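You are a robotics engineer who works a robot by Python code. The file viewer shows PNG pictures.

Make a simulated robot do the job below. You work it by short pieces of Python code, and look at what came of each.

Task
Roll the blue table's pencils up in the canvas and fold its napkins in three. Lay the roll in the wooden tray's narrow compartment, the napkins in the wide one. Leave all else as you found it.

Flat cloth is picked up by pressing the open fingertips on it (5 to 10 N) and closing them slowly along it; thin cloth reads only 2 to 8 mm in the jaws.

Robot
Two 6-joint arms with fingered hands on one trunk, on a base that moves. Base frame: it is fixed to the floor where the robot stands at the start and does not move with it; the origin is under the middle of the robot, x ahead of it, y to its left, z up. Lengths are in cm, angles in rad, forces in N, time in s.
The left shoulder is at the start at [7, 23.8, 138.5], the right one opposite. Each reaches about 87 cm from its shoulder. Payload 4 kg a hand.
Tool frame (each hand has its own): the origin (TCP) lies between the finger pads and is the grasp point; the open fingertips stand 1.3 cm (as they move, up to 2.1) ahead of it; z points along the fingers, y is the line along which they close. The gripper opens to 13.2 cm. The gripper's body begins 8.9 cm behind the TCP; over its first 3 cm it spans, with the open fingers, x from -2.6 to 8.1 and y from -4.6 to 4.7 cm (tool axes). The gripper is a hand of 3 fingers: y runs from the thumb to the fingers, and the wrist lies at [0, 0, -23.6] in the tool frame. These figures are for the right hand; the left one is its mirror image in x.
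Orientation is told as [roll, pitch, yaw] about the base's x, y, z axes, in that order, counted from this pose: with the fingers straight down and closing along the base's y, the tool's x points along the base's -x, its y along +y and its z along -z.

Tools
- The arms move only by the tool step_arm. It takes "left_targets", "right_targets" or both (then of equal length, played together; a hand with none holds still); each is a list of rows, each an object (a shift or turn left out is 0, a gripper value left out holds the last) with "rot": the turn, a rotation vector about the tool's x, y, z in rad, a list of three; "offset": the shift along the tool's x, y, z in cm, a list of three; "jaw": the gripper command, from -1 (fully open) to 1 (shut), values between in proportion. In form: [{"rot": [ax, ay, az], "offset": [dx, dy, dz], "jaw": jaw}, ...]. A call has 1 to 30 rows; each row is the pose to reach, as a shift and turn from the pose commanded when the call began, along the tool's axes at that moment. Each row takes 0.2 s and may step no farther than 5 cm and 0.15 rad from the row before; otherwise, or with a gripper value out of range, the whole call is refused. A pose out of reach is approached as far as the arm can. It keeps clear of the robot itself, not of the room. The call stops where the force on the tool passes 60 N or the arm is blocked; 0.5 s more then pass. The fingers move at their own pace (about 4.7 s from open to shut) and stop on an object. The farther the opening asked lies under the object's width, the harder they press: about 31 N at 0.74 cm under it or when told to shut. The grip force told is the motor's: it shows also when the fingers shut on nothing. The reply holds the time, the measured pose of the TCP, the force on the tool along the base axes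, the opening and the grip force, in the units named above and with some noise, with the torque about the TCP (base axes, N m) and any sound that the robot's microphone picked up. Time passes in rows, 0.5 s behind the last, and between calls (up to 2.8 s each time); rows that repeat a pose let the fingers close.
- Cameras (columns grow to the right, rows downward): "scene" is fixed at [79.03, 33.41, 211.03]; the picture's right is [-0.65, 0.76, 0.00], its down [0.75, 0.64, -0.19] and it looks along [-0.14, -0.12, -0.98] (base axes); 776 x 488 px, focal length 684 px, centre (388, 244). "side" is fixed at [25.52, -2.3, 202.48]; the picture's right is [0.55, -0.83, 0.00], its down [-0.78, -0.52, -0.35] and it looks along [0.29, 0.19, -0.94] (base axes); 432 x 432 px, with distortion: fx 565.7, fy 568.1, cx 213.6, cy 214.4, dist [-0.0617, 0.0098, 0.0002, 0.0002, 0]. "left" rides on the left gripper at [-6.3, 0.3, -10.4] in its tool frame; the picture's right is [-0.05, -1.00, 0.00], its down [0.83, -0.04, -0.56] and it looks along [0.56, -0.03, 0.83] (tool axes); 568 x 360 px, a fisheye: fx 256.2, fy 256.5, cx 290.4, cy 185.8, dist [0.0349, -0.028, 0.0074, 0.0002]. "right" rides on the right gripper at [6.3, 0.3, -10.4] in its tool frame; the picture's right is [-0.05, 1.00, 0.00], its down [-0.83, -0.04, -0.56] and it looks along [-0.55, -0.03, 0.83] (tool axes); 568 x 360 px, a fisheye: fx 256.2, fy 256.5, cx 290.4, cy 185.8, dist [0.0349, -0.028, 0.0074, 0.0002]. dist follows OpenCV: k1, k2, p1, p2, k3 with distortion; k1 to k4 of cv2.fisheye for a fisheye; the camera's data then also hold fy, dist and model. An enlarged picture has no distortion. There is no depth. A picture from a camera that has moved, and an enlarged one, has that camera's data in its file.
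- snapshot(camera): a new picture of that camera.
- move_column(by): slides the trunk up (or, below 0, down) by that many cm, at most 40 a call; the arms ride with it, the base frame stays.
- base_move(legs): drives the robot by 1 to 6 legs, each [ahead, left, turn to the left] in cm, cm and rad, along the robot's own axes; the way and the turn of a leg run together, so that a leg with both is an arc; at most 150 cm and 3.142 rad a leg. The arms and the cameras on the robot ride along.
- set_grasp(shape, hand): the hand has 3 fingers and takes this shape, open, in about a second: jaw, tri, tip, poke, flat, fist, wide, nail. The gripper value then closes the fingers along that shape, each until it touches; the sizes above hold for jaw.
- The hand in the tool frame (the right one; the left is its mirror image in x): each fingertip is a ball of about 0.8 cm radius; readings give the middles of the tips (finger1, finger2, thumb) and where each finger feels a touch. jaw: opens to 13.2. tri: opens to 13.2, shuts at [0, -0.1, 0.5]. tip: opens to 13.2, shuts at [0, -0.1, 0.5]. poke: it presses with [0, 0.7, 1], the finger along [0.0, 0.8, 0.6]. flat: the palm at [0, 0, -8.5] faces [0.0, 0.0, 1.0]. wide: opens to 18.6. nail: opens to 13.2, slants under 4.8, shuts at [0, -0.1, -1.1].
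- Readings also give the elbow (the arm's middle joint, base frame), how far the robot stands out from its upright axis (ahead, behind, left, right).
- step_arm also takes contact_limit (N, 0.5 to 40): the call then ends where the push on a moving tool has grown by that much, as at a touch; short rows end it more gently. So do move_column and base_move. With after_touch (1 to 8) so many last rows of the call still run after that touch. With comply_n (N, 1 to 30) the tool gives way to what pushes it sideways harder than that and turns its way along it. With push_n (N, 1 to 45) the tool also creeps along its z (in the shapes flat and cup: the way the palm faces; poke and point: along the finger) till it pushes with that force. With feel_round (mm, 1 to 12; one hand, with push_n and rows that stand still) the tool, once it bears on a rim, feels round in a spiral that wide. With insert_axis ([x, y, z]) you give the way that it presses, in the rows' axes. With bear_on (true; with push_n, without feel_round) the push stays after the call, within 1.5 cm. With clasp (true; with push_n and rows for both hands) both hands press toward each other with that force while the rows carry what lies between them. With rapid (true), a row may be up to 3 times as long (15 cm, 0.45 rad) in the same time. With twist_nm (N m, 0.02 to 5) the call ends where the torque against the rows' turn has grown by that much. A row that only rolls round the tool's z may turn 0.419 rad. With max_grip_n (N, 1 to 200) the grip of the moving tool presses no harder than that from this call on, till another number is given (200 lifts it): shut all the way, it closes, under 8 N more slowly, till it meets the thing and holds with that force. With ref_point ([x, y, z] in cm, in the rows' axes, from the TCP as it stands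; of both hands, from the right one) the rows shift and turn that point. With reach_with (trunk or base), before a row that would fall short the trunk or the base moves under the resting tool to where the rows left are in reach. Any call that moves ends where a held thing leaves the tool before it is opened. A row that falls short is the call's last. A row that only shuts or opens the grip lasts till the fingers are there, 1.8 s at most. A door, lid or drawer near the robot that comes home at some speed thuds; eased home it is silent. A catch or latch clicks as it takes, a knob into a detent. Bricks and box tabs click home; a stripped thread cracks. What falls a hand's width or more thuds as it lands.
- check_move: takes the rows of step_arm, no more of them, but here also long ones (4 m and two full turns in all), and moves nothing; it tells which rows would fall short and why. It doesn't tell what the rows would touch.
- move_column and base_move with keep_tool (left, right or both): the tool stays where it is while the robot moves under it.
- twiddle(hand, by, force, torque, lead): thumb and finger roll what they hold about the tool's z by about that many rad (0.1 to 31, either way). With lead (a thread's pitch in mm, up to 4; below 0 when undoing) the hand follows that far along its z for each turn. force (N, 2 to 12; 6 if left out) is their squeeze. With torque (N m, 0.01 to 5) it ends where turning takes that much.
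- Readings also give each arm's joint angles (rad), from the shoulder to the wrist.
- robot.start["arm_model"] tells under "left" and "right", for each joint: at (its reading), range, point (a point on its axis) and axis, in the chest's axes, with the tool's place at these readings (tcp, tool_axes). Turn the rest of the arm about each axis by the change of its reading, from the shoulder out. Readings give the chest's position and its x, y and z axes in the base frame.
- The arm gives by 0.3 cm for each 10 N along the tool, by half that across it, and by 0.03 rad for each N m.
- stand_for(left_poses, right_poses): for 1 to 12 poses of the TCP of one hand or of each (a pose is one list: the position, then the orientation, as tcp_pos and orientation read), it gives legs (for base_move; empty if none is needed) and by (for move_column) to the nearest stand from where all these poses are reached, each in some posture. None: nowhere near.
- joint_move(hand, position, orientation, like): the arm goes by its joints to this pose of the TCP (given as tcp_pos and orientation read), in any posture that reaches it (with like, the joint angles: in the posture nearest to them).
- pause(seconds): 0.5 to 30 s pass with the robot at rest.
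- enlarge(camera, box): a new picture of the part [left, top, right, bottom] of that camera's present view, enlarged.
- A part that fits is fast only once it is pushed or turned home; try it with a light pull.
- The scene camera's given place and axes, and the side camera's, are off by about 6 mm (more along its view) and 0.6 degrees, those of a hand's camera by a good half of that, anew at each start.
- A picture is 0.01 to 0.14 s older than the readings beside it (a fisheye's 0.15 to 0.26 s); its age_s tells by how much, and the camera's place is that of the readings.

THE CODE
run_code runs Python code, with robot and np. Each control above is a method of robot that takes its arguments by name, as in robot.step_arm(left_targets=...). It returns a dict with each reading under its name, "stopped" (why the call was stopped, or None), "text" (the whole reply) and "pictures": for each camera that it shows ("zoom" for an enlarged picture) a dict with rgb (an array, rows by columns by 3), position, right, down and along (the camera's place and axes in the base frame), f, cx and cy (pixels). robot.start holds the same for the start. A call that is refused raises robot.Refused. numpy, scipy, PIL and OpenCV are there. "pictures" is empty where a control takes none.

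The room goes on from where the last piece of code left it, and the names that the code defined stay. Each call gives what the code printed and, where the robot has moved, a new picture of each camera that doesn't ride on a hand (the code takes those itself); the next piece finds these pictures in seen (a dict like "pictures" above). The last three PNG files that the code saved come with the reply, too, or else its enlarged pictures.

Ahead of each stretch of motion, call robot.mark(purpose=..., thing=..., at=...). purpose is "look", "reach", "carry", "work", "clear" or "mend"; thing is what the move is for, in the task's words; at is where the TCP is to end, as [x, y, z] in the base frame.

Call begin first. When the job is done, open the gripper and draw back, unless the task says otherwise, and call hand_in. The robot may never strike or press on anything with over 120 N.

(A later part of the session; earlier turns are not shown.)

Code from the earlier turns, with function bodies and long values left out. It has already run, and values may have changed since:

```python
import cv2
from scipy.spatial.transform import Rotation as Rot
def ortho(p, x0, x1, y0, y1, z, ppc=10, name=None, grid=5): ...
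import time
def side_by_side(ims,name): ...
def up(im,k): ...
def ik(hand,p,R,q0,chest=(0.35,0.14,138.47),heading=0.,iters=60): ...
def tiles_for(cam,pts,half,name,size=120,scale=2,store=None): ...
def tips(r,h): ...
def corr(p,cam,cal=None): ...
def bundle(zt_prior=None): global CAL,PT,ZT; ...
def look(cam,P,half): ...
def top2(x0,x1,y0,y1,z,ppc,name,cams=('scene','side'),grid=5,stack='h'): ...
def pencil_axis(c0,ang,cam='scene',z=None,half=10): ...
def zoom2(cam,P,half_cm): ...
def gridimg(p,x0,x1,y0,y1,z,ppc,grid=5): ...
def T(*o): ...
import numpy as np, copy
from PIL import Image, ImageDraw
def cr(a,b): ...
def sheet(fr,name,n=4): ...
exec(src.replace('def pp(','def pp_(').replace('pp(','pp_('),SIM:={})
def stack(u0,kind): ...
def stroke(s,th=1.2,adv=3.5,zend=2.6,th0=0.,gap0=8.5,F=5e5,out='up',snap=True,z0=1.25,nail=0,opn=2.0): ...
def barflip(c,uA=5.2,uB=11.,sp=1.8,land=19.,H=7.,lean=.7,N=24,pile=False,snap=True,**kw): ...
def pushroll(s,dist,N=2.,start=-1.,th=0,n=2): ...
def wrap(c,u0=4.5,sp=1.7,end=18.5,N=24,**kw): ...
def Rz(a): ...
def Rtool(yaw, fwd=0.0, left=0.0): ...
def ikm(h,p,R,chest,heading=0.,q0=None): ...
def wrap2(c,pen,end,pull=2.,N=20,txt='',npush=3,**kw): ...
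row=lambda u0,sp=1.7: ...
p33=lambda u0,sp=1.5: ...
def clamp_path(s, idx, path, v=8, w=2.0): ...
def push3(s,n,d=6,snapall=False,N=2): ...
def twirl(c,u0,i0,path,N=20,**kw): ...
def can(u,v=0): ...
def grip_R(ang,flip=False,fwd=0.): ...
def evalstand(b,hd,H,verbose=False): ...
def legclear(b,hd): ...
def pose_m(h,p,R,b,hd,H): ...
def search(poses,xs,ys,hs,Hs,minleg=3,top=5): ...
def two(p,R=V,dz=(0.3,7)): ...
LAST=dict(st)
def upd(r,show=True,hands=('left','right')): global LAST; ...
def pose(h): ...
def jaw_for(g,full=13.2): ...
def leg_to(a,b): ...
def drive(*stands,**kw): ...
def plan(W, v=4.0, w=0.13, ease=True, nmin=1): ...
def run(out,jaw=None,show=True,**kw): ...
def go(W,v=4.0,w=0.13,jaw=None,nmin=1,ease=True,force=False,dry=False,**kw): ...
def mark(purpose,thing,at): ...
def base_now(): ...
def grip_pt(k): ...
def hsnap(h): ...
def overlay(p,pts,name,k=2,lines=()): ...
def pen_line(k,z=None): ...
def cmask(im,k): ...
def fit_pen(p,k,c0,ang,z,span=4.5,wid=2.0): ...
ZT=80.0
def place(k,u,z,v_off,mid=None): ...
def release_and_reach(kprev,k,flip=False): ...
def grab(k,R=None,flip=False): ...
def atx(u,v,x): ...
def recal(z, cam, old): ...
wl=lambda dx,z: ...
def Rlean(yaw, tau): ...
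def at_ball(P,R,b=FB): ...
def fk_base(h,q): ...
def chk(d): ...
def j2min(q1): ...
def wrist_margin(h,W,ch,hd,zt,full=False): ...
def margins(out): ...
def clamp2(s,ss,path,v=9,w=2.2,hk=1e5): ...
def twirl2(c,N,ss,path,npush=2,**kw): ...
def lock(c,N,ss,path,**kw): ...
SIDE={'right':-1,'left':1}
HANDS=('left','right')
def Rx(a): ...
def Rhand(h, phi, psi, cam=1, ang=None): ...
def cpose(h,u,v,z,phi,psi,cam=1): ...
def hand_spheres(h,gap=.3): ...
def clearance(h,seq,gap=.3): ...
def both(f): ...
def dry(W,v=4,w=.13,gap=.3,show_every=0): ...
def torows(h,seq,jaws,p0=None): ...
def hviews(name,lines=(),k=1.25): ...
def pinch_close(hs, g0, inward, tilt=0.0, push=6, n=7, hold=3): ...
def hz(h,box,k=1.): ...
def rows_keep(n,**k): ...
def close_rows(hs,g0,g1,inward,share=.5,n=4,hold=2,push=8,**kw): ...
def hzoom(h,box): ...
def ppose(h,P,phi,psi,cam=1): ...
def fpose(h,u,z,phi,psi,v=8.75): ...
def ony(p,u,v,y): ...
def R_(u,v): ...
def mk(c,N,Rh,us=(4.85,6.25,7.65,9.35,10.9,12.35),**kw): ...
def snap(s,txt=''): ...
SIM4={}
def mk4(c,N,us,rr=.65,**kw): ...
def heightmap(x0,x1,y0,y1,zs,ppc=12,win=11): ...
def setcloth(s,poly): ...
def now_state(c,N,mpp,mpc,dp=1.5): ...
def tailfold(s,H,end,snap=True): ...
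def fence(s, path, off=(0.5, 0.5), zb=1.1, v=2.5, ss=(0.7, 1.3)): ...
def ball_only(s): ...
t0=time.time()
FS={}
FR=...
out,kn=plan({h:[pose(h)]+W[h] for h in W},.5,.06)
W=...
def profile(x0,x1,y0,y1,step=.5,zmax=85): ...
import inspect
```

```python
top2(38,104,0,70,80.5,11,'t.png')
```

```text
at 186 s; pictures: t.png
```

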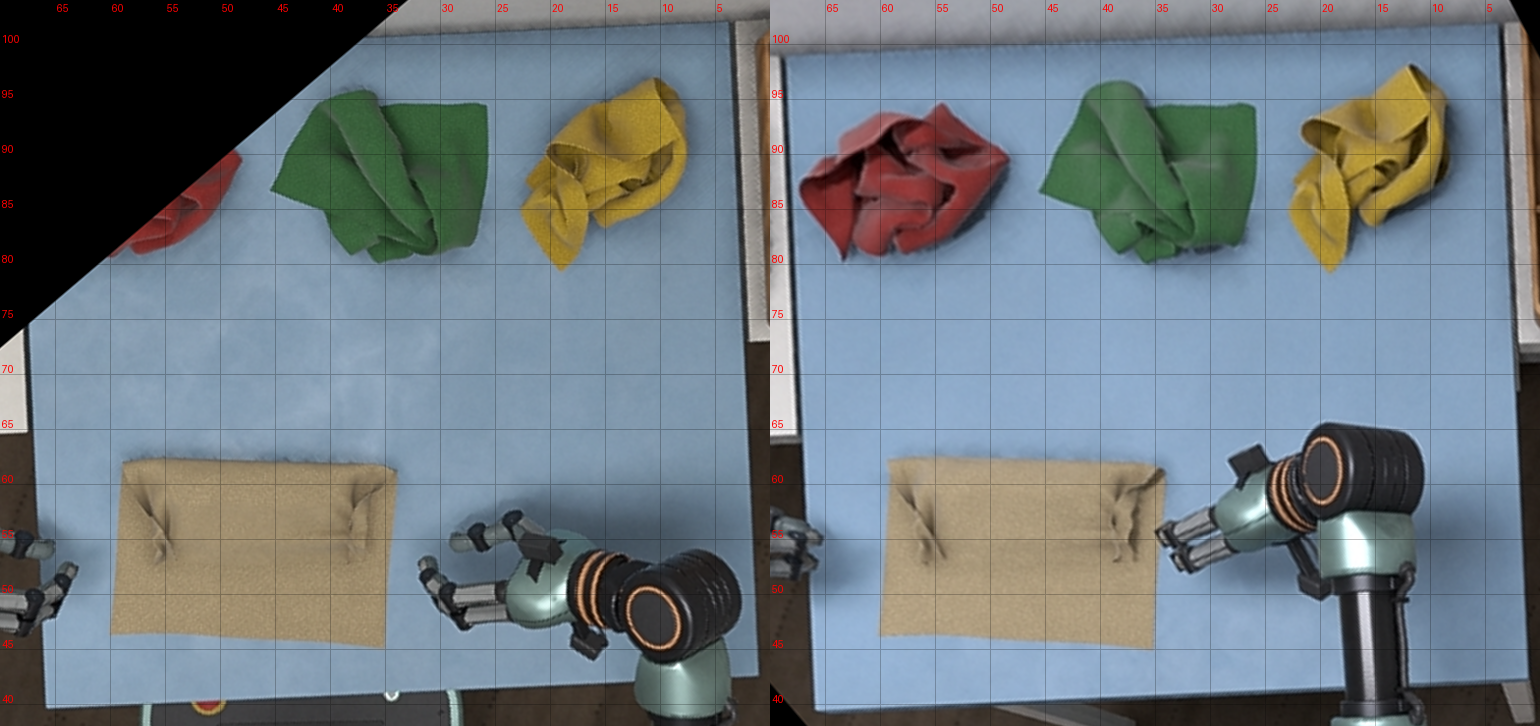

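```python
a=hsnap('left'); b=hsnap('right')
side_by_side([np.array(Image.fromarray(a['rgb']).resize((852,540))),np.array(Image.fromarray(b['rgb']).resize((852,540)))],'h.png')
top2(40,68,30,64,81.5,24,'t.png')
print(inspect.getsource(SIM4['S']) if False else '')
print(LAST.keys() if hasattr(LAST,'keys') else LAST)
```

```text
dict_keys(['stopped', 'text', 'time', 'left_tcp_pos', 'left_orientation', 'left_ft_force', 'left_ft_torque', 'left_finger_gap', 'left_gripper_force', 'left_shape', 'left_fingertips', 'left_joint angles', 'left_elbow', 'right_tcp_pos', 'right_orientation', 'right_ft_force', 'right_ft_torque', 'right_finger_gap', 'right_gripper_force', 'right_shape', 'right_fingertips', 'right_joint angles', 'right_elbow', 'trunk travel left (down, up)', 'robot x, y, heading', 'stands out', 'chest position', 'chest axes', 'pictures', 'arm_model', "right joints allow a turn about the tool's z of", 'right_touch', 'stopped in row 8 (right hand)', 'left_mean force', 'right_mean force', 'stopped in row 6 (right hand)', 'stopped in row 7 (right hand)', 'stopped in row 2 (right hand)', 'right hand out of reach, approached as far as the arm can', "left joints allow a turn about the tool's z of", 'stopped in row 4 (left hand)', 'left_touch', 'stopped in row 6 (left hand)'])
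at 186 s; pictures: h.png, t.png
```

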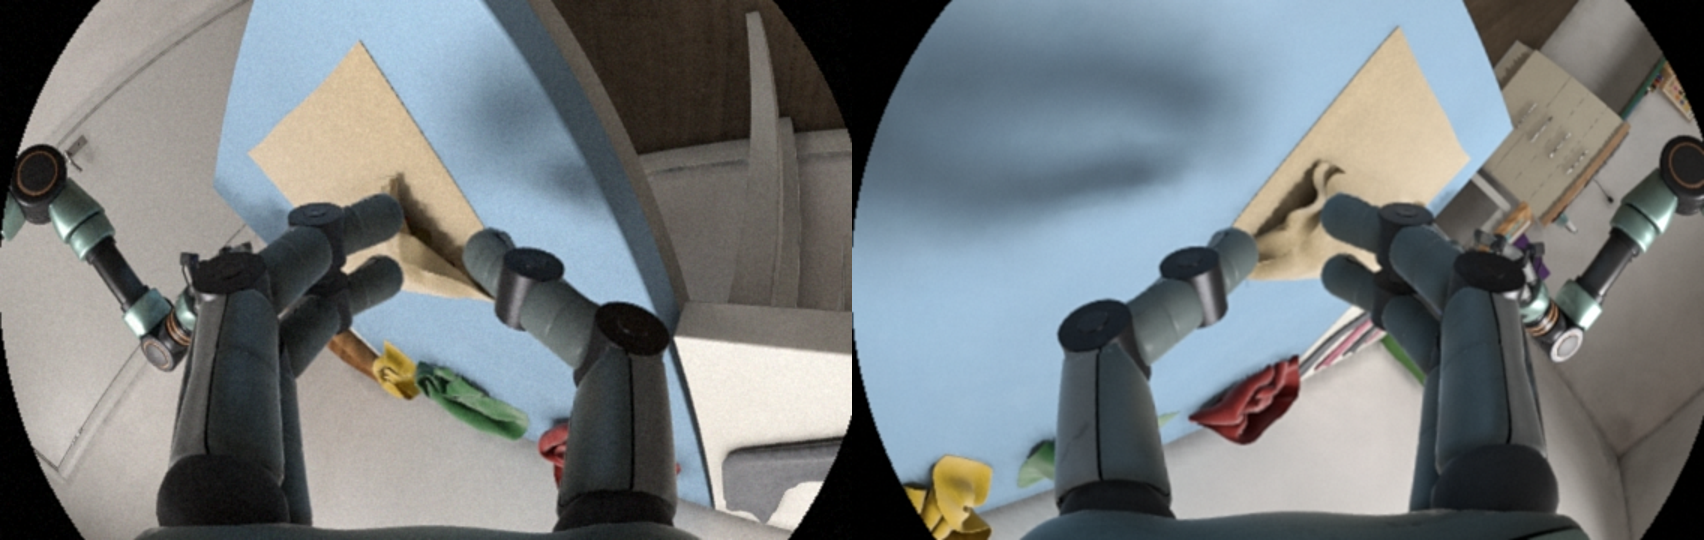

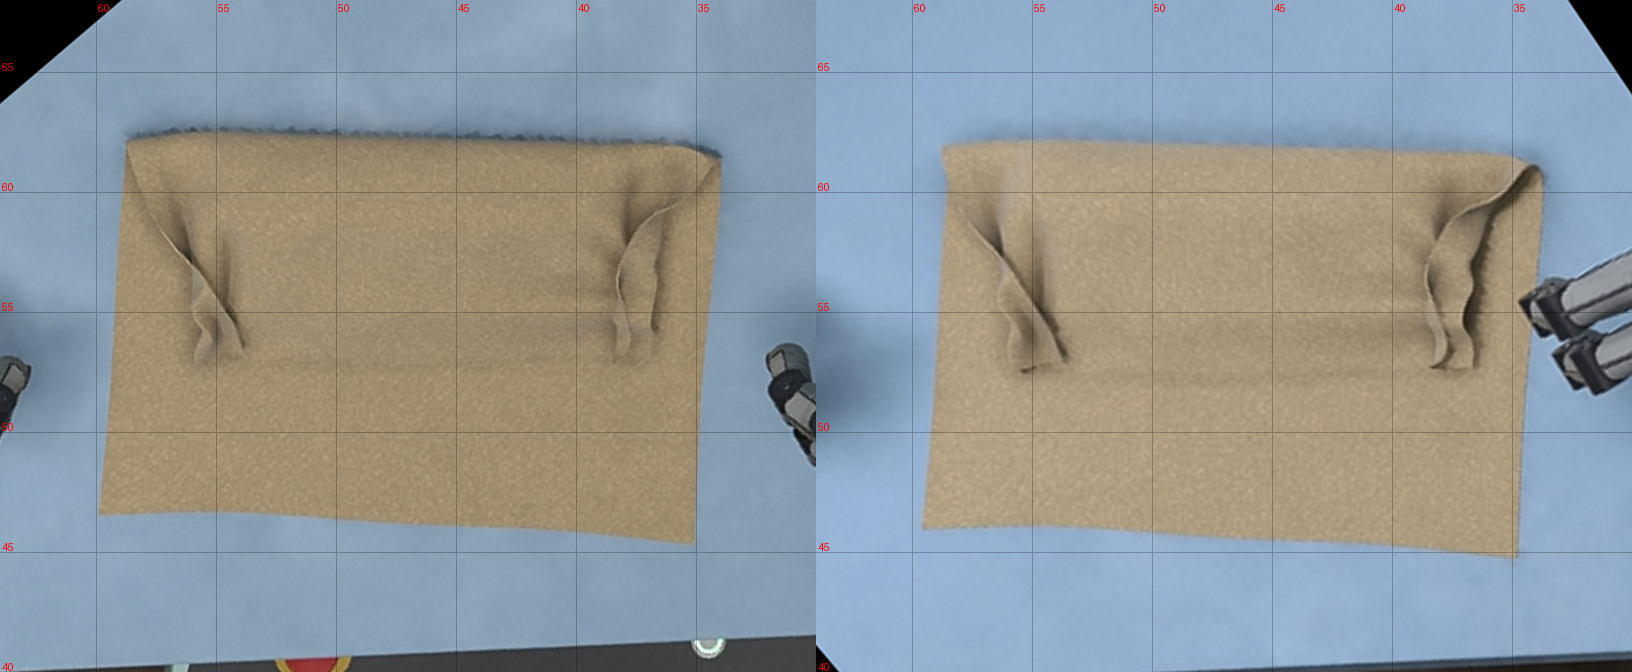

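```python
r=upd(robot.pause(seconds=0.5),False) if False else None
print(LAST['left_fingertips'],LAST['left_finger_gap'],LAST['right_fingertips'],LAST['right_finger_gap'])
print(LAST['left_joint angles'],LAST['right_joint angles'])
```

```text
[[-1.2, 1.76, 0.39], [1.19, 1.71, 0.49], [0.09, -1.88, 0.32]] 1.92 [[1.19, 1.84, 0.5], [-1.18, 1.77, 0.51], [-0.06, -1.89, 0.45]] 2.05
[0.073, 0.3, 0.0, 1.637, 1.094, -1.663, -2.133] [0.052, 0.351, 0.0, 1.663, 1.138, -1.63, -2.101]
at 186 s; pictures: none, as the robot has not moved
```

```python
def low_pts(h,R,gap):
    # lowest point (offset from TCP, base axes) of thumb, and of each finger
    g=gap/2; out=[]
    for x,sg,dz in((0,-1,-.08),(1.2,1,0),(-1.2,1,0)):
        c=[R@np.array([x,sg*(g+.8),.5+dz])-[0,0,.8], R@np.array([x,sg*(g+1.0),1.25+dz])-[0,0,.27]]
        out.append(min(c,key=lambda p:p[2]))
    return out
def ballc(h,R,gap):
    g=gap/2; return [R@np.array(v) for v in((0,-g-.85,.42),(1.2,g+.8,.5),(-1.2,g+.8,.5))]
from scipy.optimize import brentq
YC=46.8
def fpose(h,xt,gap,dz,zt,psi=30,yo=5.2):
    # thumb ball at x=xt, lowest point of thumb at height zt, outer finger dz higher, outer finger at YC+-yo
    def Rof(th): return Rot.from_rotvec([0,-th,0]).as_matrix()@Rhand(h,90,psi,1,ang=0)
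    def f(th):
        L=low_pts(h,Rof(th),gap); return min(L[1][2],L[2][2])-L[0][2]-dz
    th=brentq(f,-.5,.7); R=Rof(th); L=low_pts(h,R,gap); B=ballc(h,R,gap); i=1 if L[1][2]<L[2][2] else 2
    p=np.array([xt-B[0][0],YC+SIDE[h]*yo-B[i][1],ZT+zt-L[0][2]])
    return p,R,th,(p+B[i])
print(SIDE)
for gap in(2,3,4,5,6,7):
    p,R,th,fb=fpose('right',49.2,gap,.2,.15); print(gap,p.round(2),round(np.degrees(th),1),fb.round(2), round(pose_m('right',p,R,base_now()[:2],base_now()[2],131.5),2))
W={}
for h in HANDS:
    p0,R0=pose(h); p,R,th,fb=fpose(h,49.2,2,.2,2.0)
    mid=ppose(h,[51.5,YC+SIDE[h]*11,86.0],150,40)
    W[h]=[mid,(p,R)]
out=dry(W,gap=2)
W2={h:W[h]+[fpose(h,49.2,g,.2,.15)[:2] for g in(2,4,7)] for h in HANDS}
out=dry(W2,gap=2)
```

```text
{'right': -1, 'left': 1}
2 [50.93 42.39 81.84] 12.3 [52.91 41.6  81.21] -0.1
3 [51.45 42.39 81.85] 9.9 [53.9  41.6  81.23] -0.09
4 [51.97 42.39 81.85] 8.3 [54.89 41.6  81.23] -0.08
5 [52.48 42.39 81.86] 7.1 [55.88 41.6  81.24] -0.07
6 [52.99 42.39 81.86] 6.2 [56.88 41.6  81.24] -0.07
7 [53.49 42.39 81.86] 5.5 [57.87 41.6  81.25] -0.06
rows 18 knots [ 9 17] {'left': (-0.17, 17, 6.84, [-0.16, -0.33, 0.0, 1.91, 0.22, -1.6, -0.13]), 'right': (-0.15, 17, 6.07, [-0.18, -0.31, 0.0, 1.94, 0.23, -1.58, -0.1])}
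left table clearance at knots [4.3 1.9] min 1.93 wall 39.0
right table clearance at knots [4.3 1.9] min 1.93 wall 41.3
["left hand would fall short: row 16, 17, 18 (row 16: the arm would meet the robot's body; short by 1.0 cm and 0.105 rad; no clear posture reaches the last pose from here; it does with the base -7.1 cm ahead and -7.1 to the left; it does with the tool turned by [-0.262, 0.0, -0.052] rad about the base axes; with reach_with the robot looks for a place from which the rows are in reach)", "right hand would fall short: row 16, 17, 18 (row 16: the arm would meet the robot's body; short by 0.4 cm and 0.035 rad; no clear posture reaches the last pose from here; it does with the base 7.1 cm ahead and 7.1 to the left; it does with the tool turned by [0.157, 0.157, 0.14] rad about the base axes; with reach_with the robot looks for a place from which the rows are in reach)"] [ 0  1  2  3  4  5  6  7  8  9 10 11 12 13 14 15 16 17]
rows 19 knots [ 9 17 17 18 18] {'left': (-0.17, 16, 6.74, [-0.0, -0.27, 0.0, 1.72, 0.26, -1.64, -0.03]), 'right': (-0.15, 16, 5.96, [-0.02, -0.24, 0.0, 1.74, 0.28, -1.63, 0.01])}
left table clearance at knots [4.3 0.2 0.2 0.1 0.1] min 0.11 wall 39.0
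right table clearance at knots [4.3 0.2 0.2 0.1 0.1] min 0.11 wall 41.3
["left hand would fall short: row 15, 16, 17, 18, 19 (row 15: the arm would meet the robot's body; short by 1.1 cm and 0.122 rad; the last pose is in reach with the trunk moved by 15.0 cm; with reach_with the robot looks for a place from which the rows are in reach)", "right hand would fall short: row 15, 16, 17, 18, 19 (row 15: the arm would meet the robot's body; short by 0.4 cm and 0.052 rad; the last pose is in reach with the trunk moved by 10.0 cm; with reach_with the robot looks for a place from which the rows are in reach)"] [ 0  1  2  3  4  5  6  7  8  9 10 11 12 13 14 15 16 17 18]
at 186 s; pictures: scene, side
```

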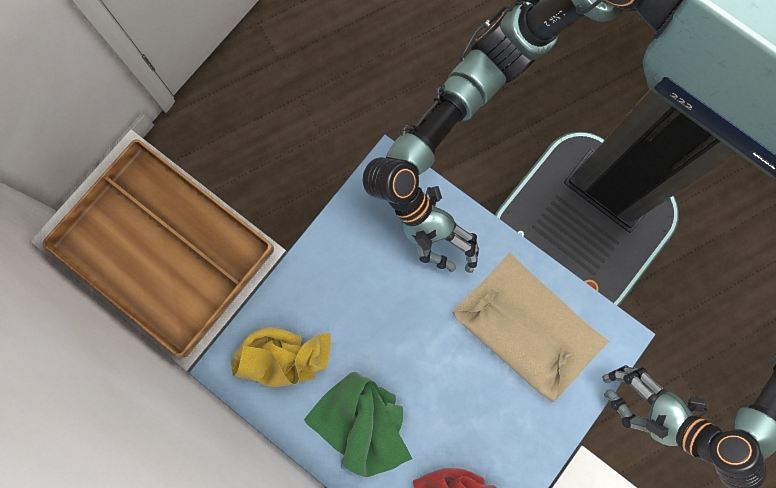

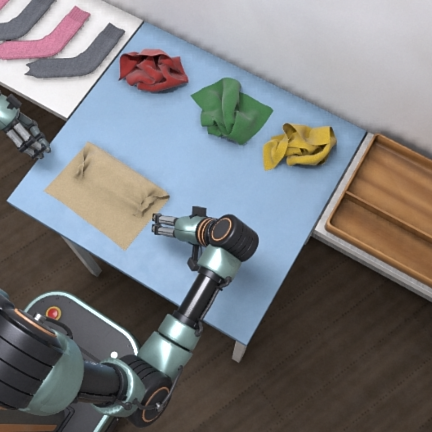

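```python
print([ (q,round(float(j2min(q)),3)) for q in np.arange(-.6,1.8,.2).round(1)])
print(LAST['trunk travel left (down, up)'])
for H in (115,120,125,131.5,138,145):
    s=''
    for xr in range(48,72,2):
        R=Rhand('right',0,0,-1,ang=0); best=None
        for yr in np.arange(4,16,.25):
            if pose_m('right',np.array([xr,-yr,81.5]),R,(0,0.19),0,H)>0.0: best=yr;break
        s+=' %d:%s'%(xr,best)
    print(H,s)
```

```text
[(np.float64(-0.6), -0.16), (np.float64(-0.4), -0.16), (np.float64(-0.2), -0.16), (np.float64(0.0), -0.16), (np.float64(0.2), -0.16), (np.float64(0.4), -0.18), (np.float64(0.6), -0.23), (np.float64(0.8), -0.275), (np.float64(1.0), -0.3), (np.float64(1.2), -0.33), (np.float64(1.4), -0.35), (np.float64(1.6), -0.35)]
[-76.1, 17.9]
115  48:None 50:None 52:None 54:None 56:None 58:11.75 60:10.25 62:8.5 64:6.5 66:4.0 68:9.5 70:None
120  48:None 50:None 52:None 54:15.0 56:13.25 58:11.5 60:10.0 62:8.0 64:6.0 66:6.0 68:15.0 70:None
125  48:None 50:None 52:None 54:15.0 56:13.25 58:11.0 60:9.25 62:7.25 64:4.5 66:11.75 68:None 70:None
131.5  48:None 50:None 52:15.75 54:14.25 56:12.25 58:9.75 60:7.5 62:6.5 64:15.25 66:None 68:None 70:None
138  48:None 50:15.5 52:14.25 54:12.5 56:9.5 58:6.25 60:12.5 62:None 64:None 66:None 68:None 70:None
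145  48:14.75 50:13.25 52:10.5 54:9.0 56:None 58:None 60:None 62:None 64:None 66:None 68:None 70:None
at 186 s; pictures: none, as the robot has not moved
```

```python
for psi in (38,42):
    W2={}
    for h in HANDS:
        mid=ppose(h,[51.5,YC+SIDE[h]*11,86.0],150,44)
        W2[h]=[mid,fpose(h,49.2,2,.2,2.0,psi)[:2]]+[fpose(h,49.2,g,.2,.15,psi)[:2] for g in(2,4,7)]
    print(psi); out=dry(W2,gap=2)
```

```text
38
rows 19 knots [ 9 16 17 18 18] {'left': (-0.04, 16, 1.53, [-0.0, -0.16, 0.0, 1.68, 0.51, -1.59, -0.03]), 'right': (-0.02, 16, 0.68, [-0.03, -0.14, 0.0, 1.71, 0.52, -1.57, 0.0])}
left table clearance at knots [4.2 1.8 0.2 0.1 0.1] min 0.05 wall 38.9
right table clearance at knots [4.2 1.8 0.2 0.1 0.1] min 0.05 wall 41.3
["left hand would fall short: row 17, 18 (row 17: the arm would meet the robot's body; short by 1.0 cm and 0.122 rad; another posture of the arm reaches the last pose; with reach_with the robot looks for a place from which the rows are in reach)"] [ 0  1  2  3  4  5  6  7  8  9 10 11 12 13 14 15 16 17 18]
42
rows 19 knots [ 9 16 17 18 18] {'left': (0.02, 16, 0.02, [-0.0, -0.12, 0.0, 1.65, 0.62, -1.56, -0.05]), 'right': (0.04, 16, 0.02, [-0.03, -0.09, 0.0, 1.68, 0.64, -1.54, -0.02])}
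left table clearance at knots [4.2 1.2 0.1 0.  0. ] min 0.0 wall 38.9
right table clearance at knots [4.2 1.2 0.1 0.  0. ] min 0.0 wall 41.3
['every row is in reach']
at 186 s; pictures: scene, side
```

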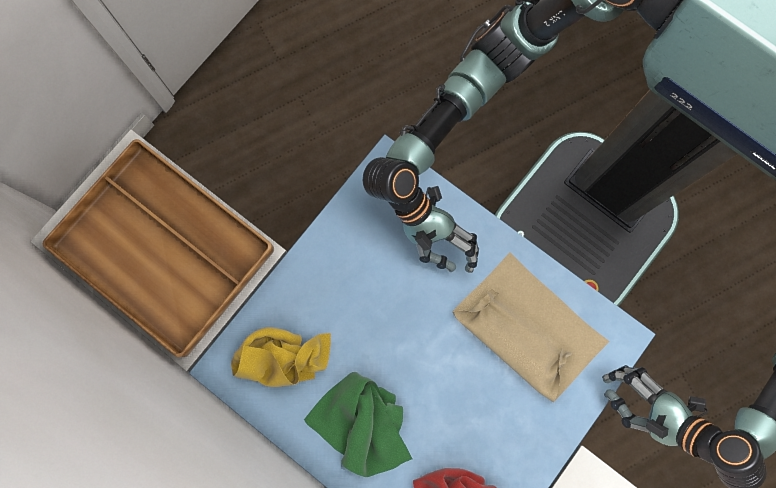

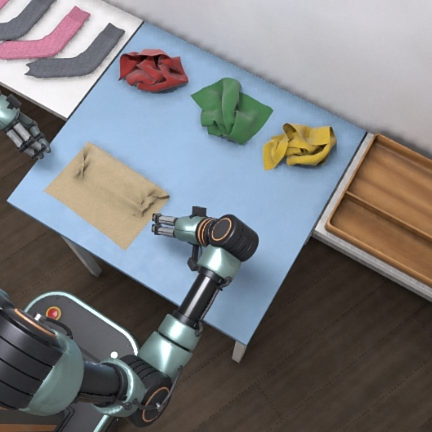

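```python
PSI=43
W={}
for h in HANDS:
    mid=ppose(h,[51.5,YC+SIDE[h]*11,86.0],150,45)
    W[h]=[mid,fpose(h,49.2,2,.2,1.8,PSI)[:2]]
mark('reach','canvas flap edge',fpose('right',49.2,2,.2,.15,PSI)[0])
r=go(W)
for h in HANDS: print(tips(r,h).round(2))
a=hsnap('left'); b=hsnap('right')
side_by_side([np.array(Image.fromarray(a['rgb']).resize((852,540))),np.array(Image.fromarray(b['rgb']).resize((852,540)))],'h.png')
```

```text
l [50.89, 51.47, 83.43] [0.379, -0.714, -1.831] F [-1.4, -0.4, -0.3] gap 1.92 grip 0.0
r [50.92, 42.19, 83.48] [0.382, 0.721, -1.307] F [0.0, 0.8, -0.3] gap 2.05 grip 0.0
   left joints allow a turn about the tool's z of: [2.793, -3.142] | right joints allow a turn about the tool's z of: [3.142, -2.793]
[[52.42 50.32 84.43]
 [52.86 52.   82.78]
 [49.17 51.33 82.62]]
[[52.55 43.41 84.43]
 [52.95 41.69 82.84]
 [49.21 42.45 82.6 ]]
at 190 s; pictures: scene, side, h.png
```

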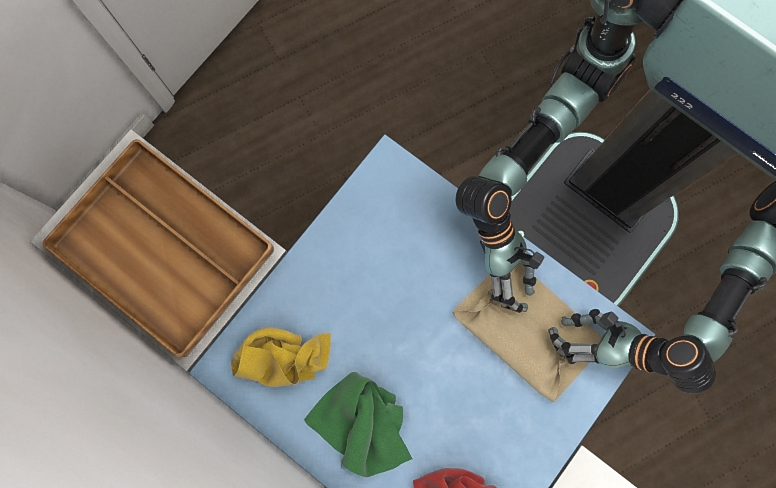

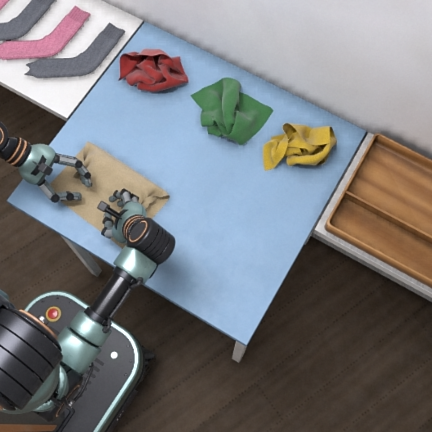

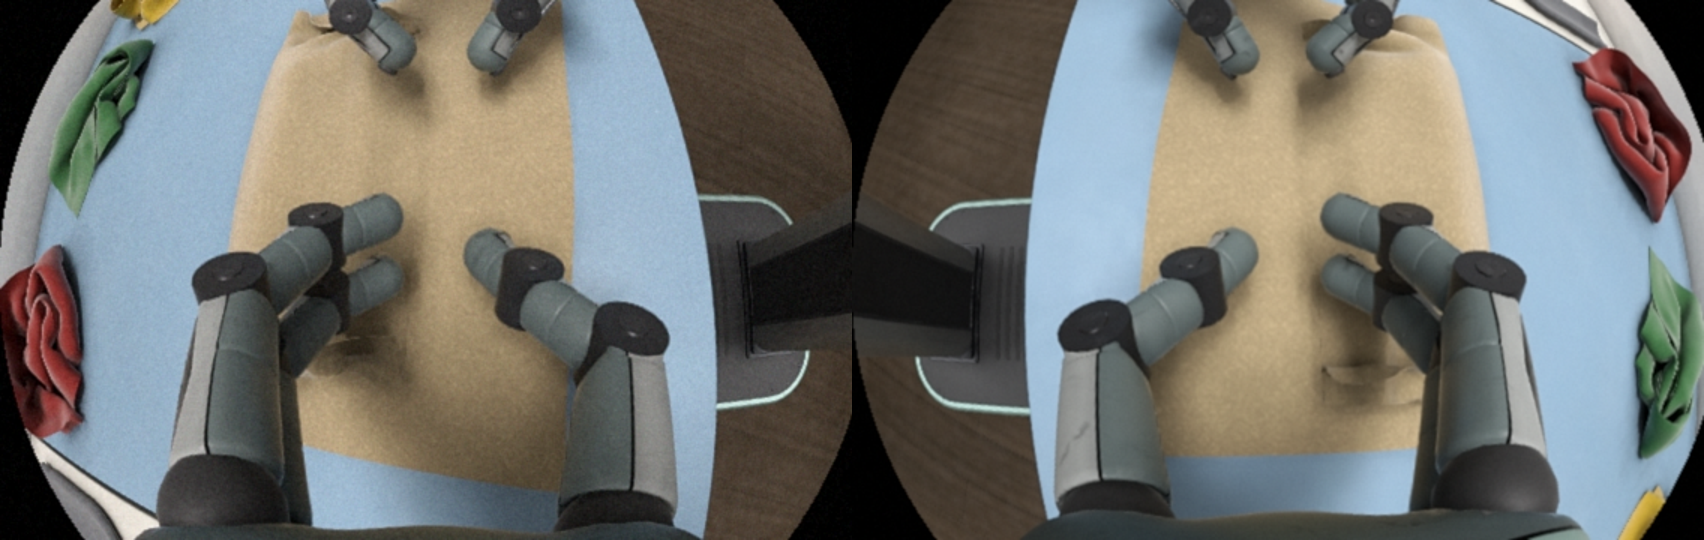

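```python
def hgrid(x0,x1,y0,y1,z,ppc,name,hands=HANDS,grid=2,gain=None,navg=1):
    ims=[]
    for h in hands:
        p=hsnap(h)
        if navg>1:
            p=dict(p); p['rgb']=np.mean([p['rgb']]+[hsnap(h)['rgb'] for _ in range(navg-1)],0).round().astype(np.uint8)
        if gain:
            p=dict(p); a=p['rgb'].astype(float); m=cv2.GaussianBlur(a,(0,0),12); p['rgb']=np.clip(m+gain*(cv2.GaussianBlur(a,(0,0),.7)-m),0,255).astype(np.uint8)
        ims.append(gridimg(p,x0,x1,y0,y1,z,ppc,grid))
    side_by_side(ims,name)
import cv2
hgrid(44,64,34,60,80.3,30,'h.png',gain=3,navg=3)
```

```text
at 190 s; pictures: h.png
```

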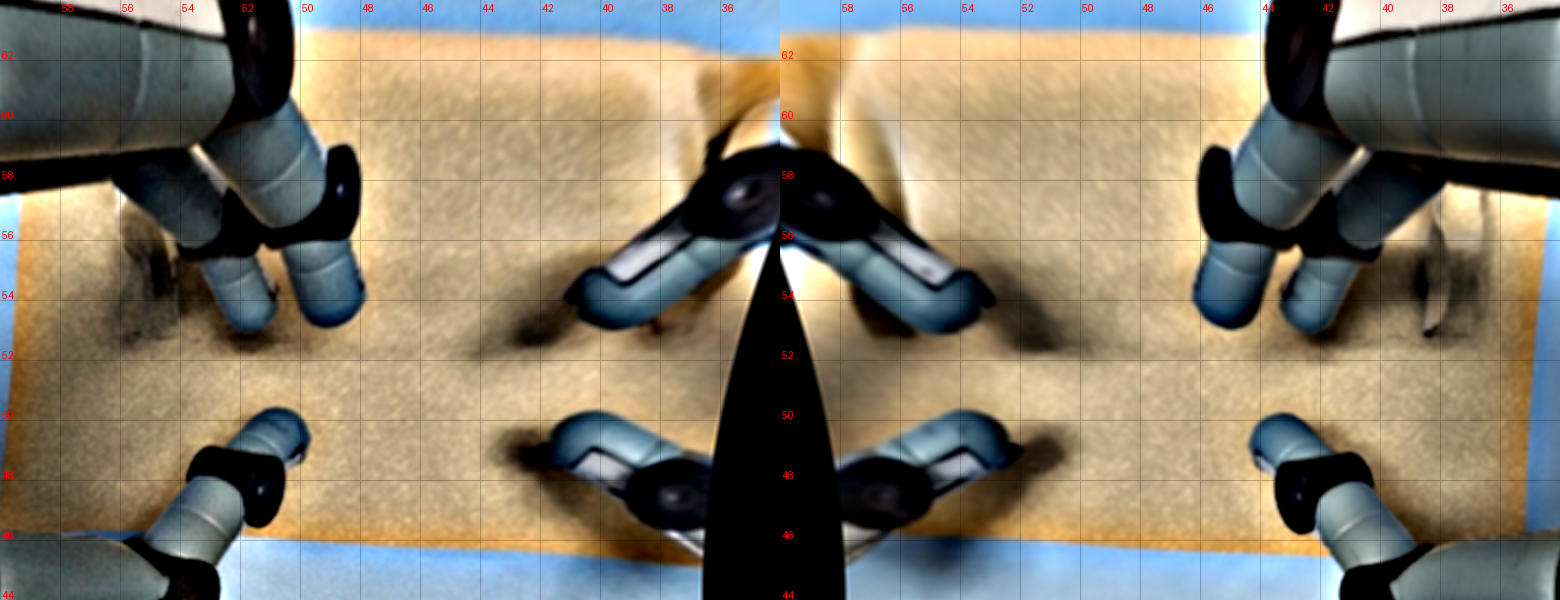

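```python
def ft(h): return np.array(LAST.get(h+'_ft_force')),np.array(LAST[h+'_ft_torque'])
F0={h:ft(h) for h in HANDS}; print(F0)
def split(h,gap):
    # vertical force on thumb and on the finger side, from force and torque about the TCP
    F,T=ft(h); F=F-F0[h][0]; T=(T-F0[h][1])*100; p,R=pose(h); L=low_pts(h,R,gap); a=L[0]; b=min(L[1:],key=lambda q:q[2])
    zc=(a[2]+b[2])/2; # Ty = z*Fx - x*Fz
    Nb=((zc*F[0]-T[1])-a[0]*F[2])/(b[0]-a[0]); return F.round(1),round(F[2]-Nb,1),round(Nb,1)
XT=49.1
r=go({h:[fpose(h,XT,2,.15,.12,PSI)[:2]] for h in HANDS},v=.6,contact_limit=5,nmin=3)
for h in HANDS: print(h,split(h,2),LAST[h+'_ft_torque'],LAST[h+'_fingertips'],tips(r,h).round(2).tolist())
```

```text
{'left': (array([-1.4, -0.4, -0.3]), array([-0.01, -0.17,  0.17])), 'right': (array([ 0. ,  0.8, -0.3]), array([-0.05, -0.02, -0.04]))}
STOPPED: stopped in row 4 (right hand): the force on the tool changed by as much as was asked; the commanded pose now lies on the row's line, as far along as the tool got
l [50.85, 51.54, 81.92] [0.361, -0.716, -1.812] F [-1.1, -0.1, 0.5] gap 1.99 grip 0.0
r [50.83, 42.12, 81.91] [0.356, 0.716, -1.334] F [-0.2, 0.8, 0.4] gap 2.05 grip 0.0
   left_touch: [-, -, [0.48, -2.14, 1.48]] | right_touch: [-, -, [-0.44, -2.23, 1.41]] | left joints allow a turn about the tool's z of: [2.793, -3.142] | right joints allow a turn about the tool's z of: [3.142, -2.793] | stopped in row 4 (right hand): the force on the tool changed by as much as was asked; the commanded pose now lies on the row's line, as far along as the tool got
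left (array([0.3, 0.3, 0.8]), np.float64(1.1), np.float64(-0.3)) [-0.04, -0.15, 0.15] [[-1.2, 1.76, 0.39], [1.19, 1.71, 0.49], [0.09, -1.88, 0.32]] [[52.41, 50.4, 82.9], [52.81, 52.08, 81.25], [49.12, 51.39, 81.13]]
right (array([-0.2,  0. ,  0.7]), np.float64(0.0), np.float64(0.7)) [-0.08, -0.03, -0.06] [[1.19, 1.84, 0.5], [-1.18, 1.77, 0.51], [-0.08, -1.84, 0.4]] [[52.49, 43.33, 82.82], [52.85, 41.6, 81.24], [49.15, 42.34, 81.09]]
at 192 s; pictures: scene, side
```

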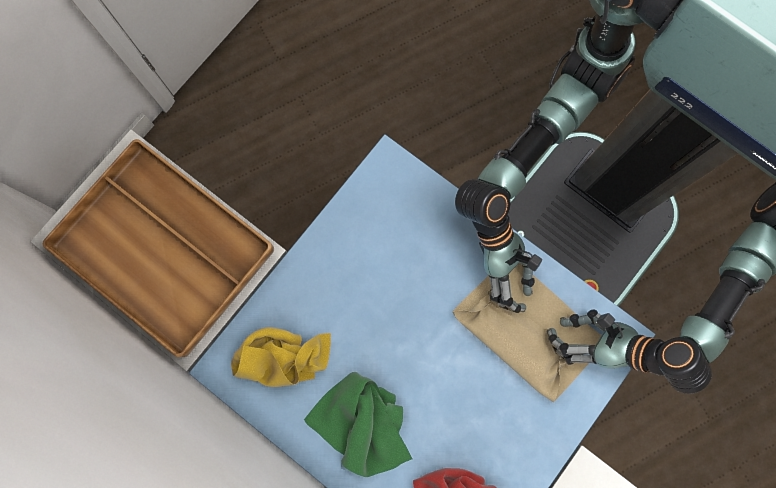

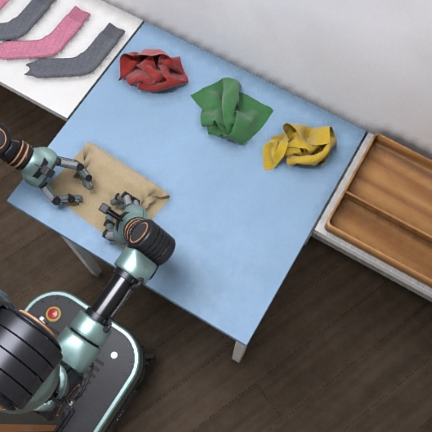

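```python
for h in HANDS:
    p,R=pose(h); print(h,LAST[h+'_touch'])
    t=np.array([.48,-2.14,1.48]) if h=='left' else np.array([-.44,-2.23,1.41])
    print((p+R@t).round(2))
    m=1 if h=='left' else -1
    print('finger nail corner',(p+R@np.array([m*(1.2+.46),2.05,1.55])).round(2))
ims=[hz(h,[170,0,410,240],1) for h in HANDS]
print(ims[0].shape); side_by_side([up(i,1.4) for i in ims],'h.png')
```

```text
left [None, None, [0.48, -2.14, 1.48]]
[49.16 50.88 79.99]
finger nail corner [53.43 51.7  80.28]
right [None, None, [-0.44, -2.23, 1.41]]
[49.03 42.76 80.04]
finger nail corner [53.4  41.95 80.26]
(568, 568, 3)
at 192 s; pictures: h.png
```

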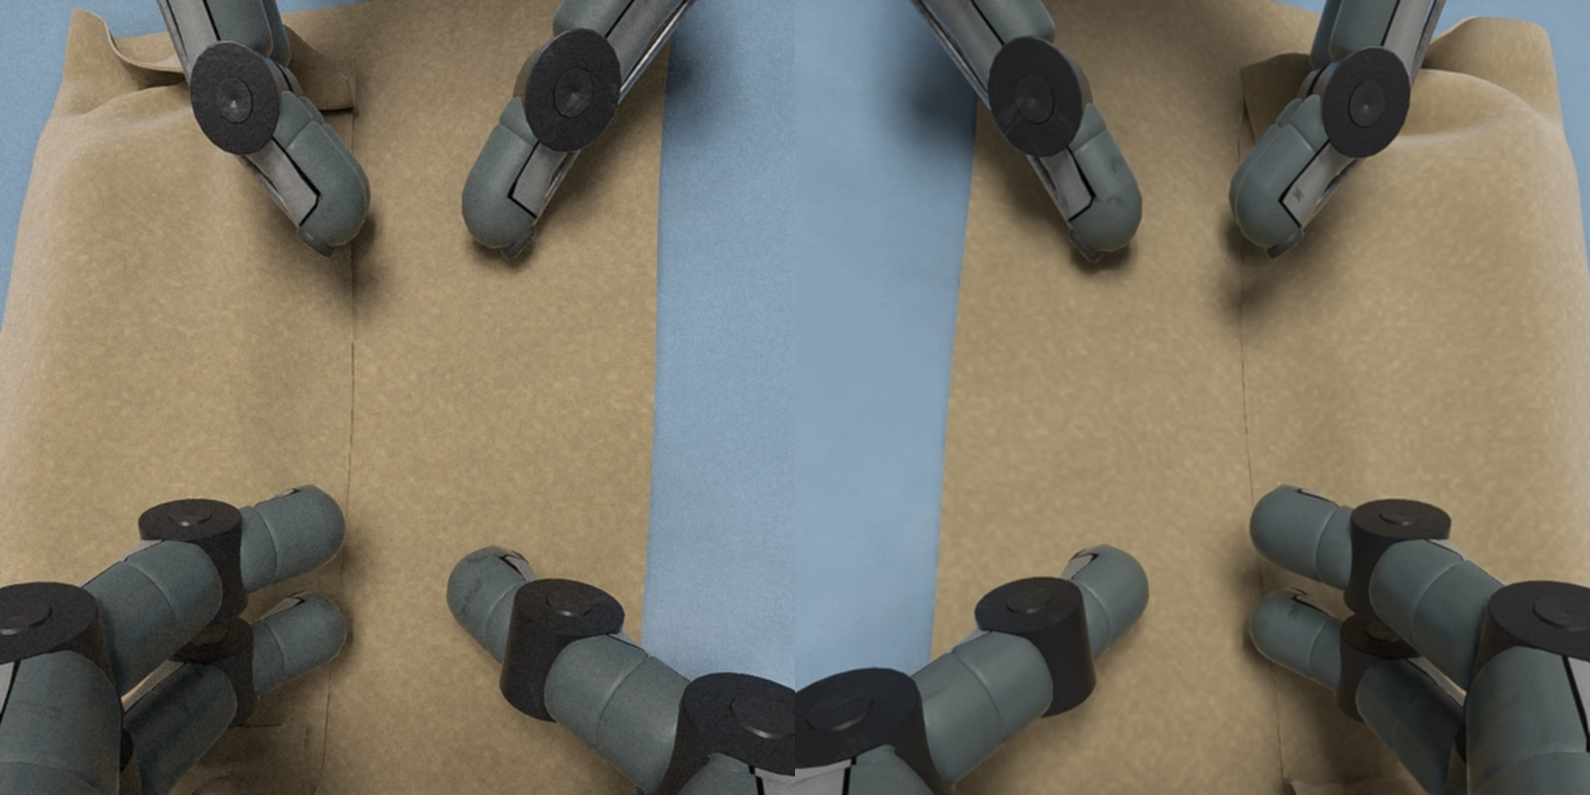

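```python
def low_pts(h,R,gap):
    g=gap/2; out=[]; a=np.radians(19+2.6*(gap-2))
    for x,sg,dz in((0,-1,-.08),(1.2,1,0),(-1.2,1,0)):
        c=[R@np.array([x,sg*(g+.8),.5+dz])-[0,0,.8]]+[R@np.array([x+e,sg*(g+.8+1.09*np.sin(a)),.5+dz+1.09*np.cos(a)]) for e in(-.46,.46)]
        out.append(min(c,key=lambda p:p[2]))
    return out
for h in HANDS:
    p,R=pose(h); print(h,[round(float(p[2]+q[2]),2) for q in low_pts(h,R,2)])
def spread(gs,dz,zt,xt=XT,hold=1,**kw):
    args={}
    for h in HANDS:
        seq=[fpose(h,xt,g,dz,zt,PSI)[:2] for g in list(gs)+[gs[-1]]*hold]
        args[h+'_targets']=torows(h,seq,[jaw_for(g) for g in list(gs)+[gs[-1]]*hold])
    r=upd(robot.step_arm(**args,**kw))
    for h in HANDS: print(h,split(h,gs[-1]),tips(r,h).round(2).tolist())
    return r
mark('work','canvas: tuck the flap against the pencils',fpose('right',XT,6,.2,-.1,PSI)[0])
r=spread([2,2,2.4,2.8,3.2,3.6,4.0],.25,-.10)
ims=[hz(h,[150,0,430,280],1) for h in HANDS]; side_by_side([up(i,1.4) for i in ims],'h.png')
```

```text
left [80.02, 80.32, 81.9]
right [80.02, 81.88, 80.3]
l [51.84, 51.41, 81.91] [0.232, -0.74, -1.724] F [-0.4, 1.0, 5.5] gap 4.33 grip 0.1
r [51.88, 42.13, 81.93] [0.229, 0.738, -1.415] F [1.0, 0.2, 4.8] gap 4.41 grip 0.0
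   left_touch: [-, -, [0.42, -3.51, 1.39]] | right_touch: [-, -, [-0.5, -3.46, 1.38]] | left joints allow a turn about the tool's z of: [2.793, -2.967] | right joints allow a turn about the tool's z of: [2.967, -2.793]
left (array([1. , 1.4, 5.8]), np.float64(6.6), np.float64(-0.8)) [[54.45, 50.19, 82.91], [54.8, 51.91, 81.19], [48.72, 51.04, 81.03]]
right (array([ 1. , -0.6,  5.1]), np.float64(5.2), np.float64(-0.1)) [[54.51, 43.34, 82.85], [54.89, 41.63, 81.3], [48.83, 42.34, 81.12]]
at 194 s; pictures: scene, side, h.png
```

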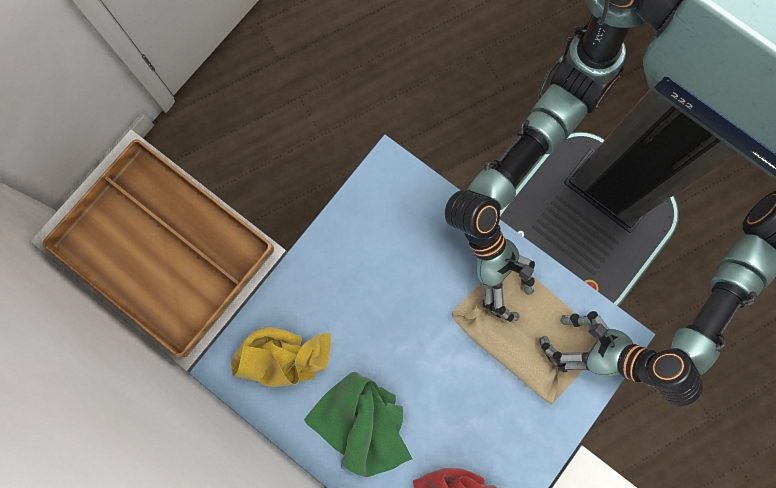

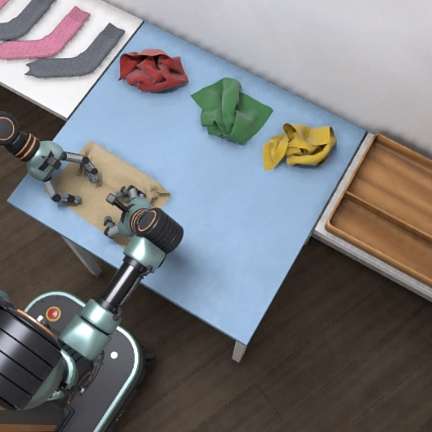

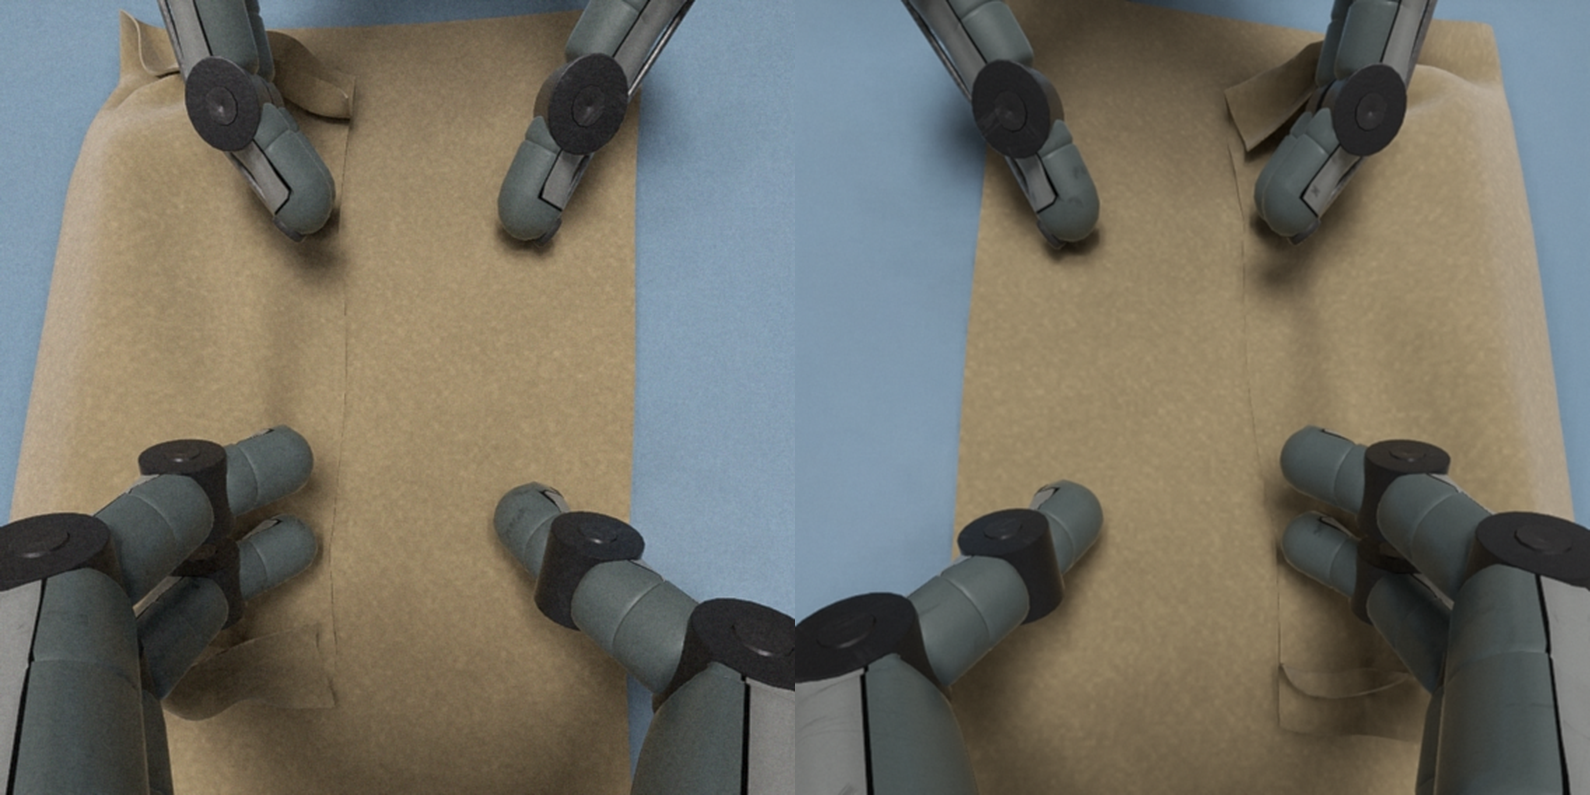

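```python
def hprofile(x0,x1,y0,y1,step=.4,zmax=85,box=[120,0,460,340],pics=None):
    ps=pics or [hzoom(h,box) for h in HANDS]; zs=np.arange(79.8,zmax,.05); ppc=24; S=[]
    for z in zs:
        ims=[cv2.cvtColor(ortho(p,x0,x1,y0,y1,z,ppc),cv2.COLOR_RGB2GRAY).astype(np.float32) for p in ps]
        ims=[cv2.GaussianBlur(a,(0,0),1.0)-cv2.GaussianBlur(a,(0,0),5) for a in ims]
        a,b=ims; f=lambda v:cv2.blur(v.mean(1)[:,None],(1,7))[:,0]
        S.append(f(a*b)/np.sqrt(f(a*a)*f(b*b)+1e-6))
    S=np.array(S); 
    print(' '.join('%.1f:%.1f%s'%(x1-i/ppc,zs[S[:,i].argmax()]-ZT,'' if S[:,i].max()>.3 else '?') for i in range(0,S.shape[1],int(ppc*step))))
    return S
ps=[hzoom(h,[120,0,460,340]) for h in HANDS]
S=hprofile(50,65,45.3,48.3,pics=ps)
side_by_side([gridimg(p,44,66,36,58,80.3,30,2) for p in ps]+[np.repeat(cv2.resize((np.clip(S[::-1],0,1)*255).astype(np.uint8).T,(210,660))[...,None],3,2)],'h.png')
```

```text
65.0:3.8 64.6:0.1 64.2:-0.2 63.9:0.1 63.5:0.5 63.1:0.9 62.8:1.3 62.4:1.7 62.0:2.1 61.6:2.5 61.2:2.9 60.9:2.8 60.5:3.1 60.1:3.5 59.8:3.9 59.4:2.8 59.0:2.7 58.6:5.0 58.2:2.4 57.9:2.2 57.5:2.0 57.1:1.8 56.8:1.8 56.4:1.6 56.0:1.5 55.6:1.3 55.2:1.0 54.9:0.7 54.5:0.4 54.1:0.3 53.8:0.1 53.4:0.1 53.0:0.1 52.6:0.1 52.2:0.1 51.9:0.1 51.5:0.1 51.1:0.1 50.8:0.1 50.4:0.1
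at 194 s; pictures: h.png
```

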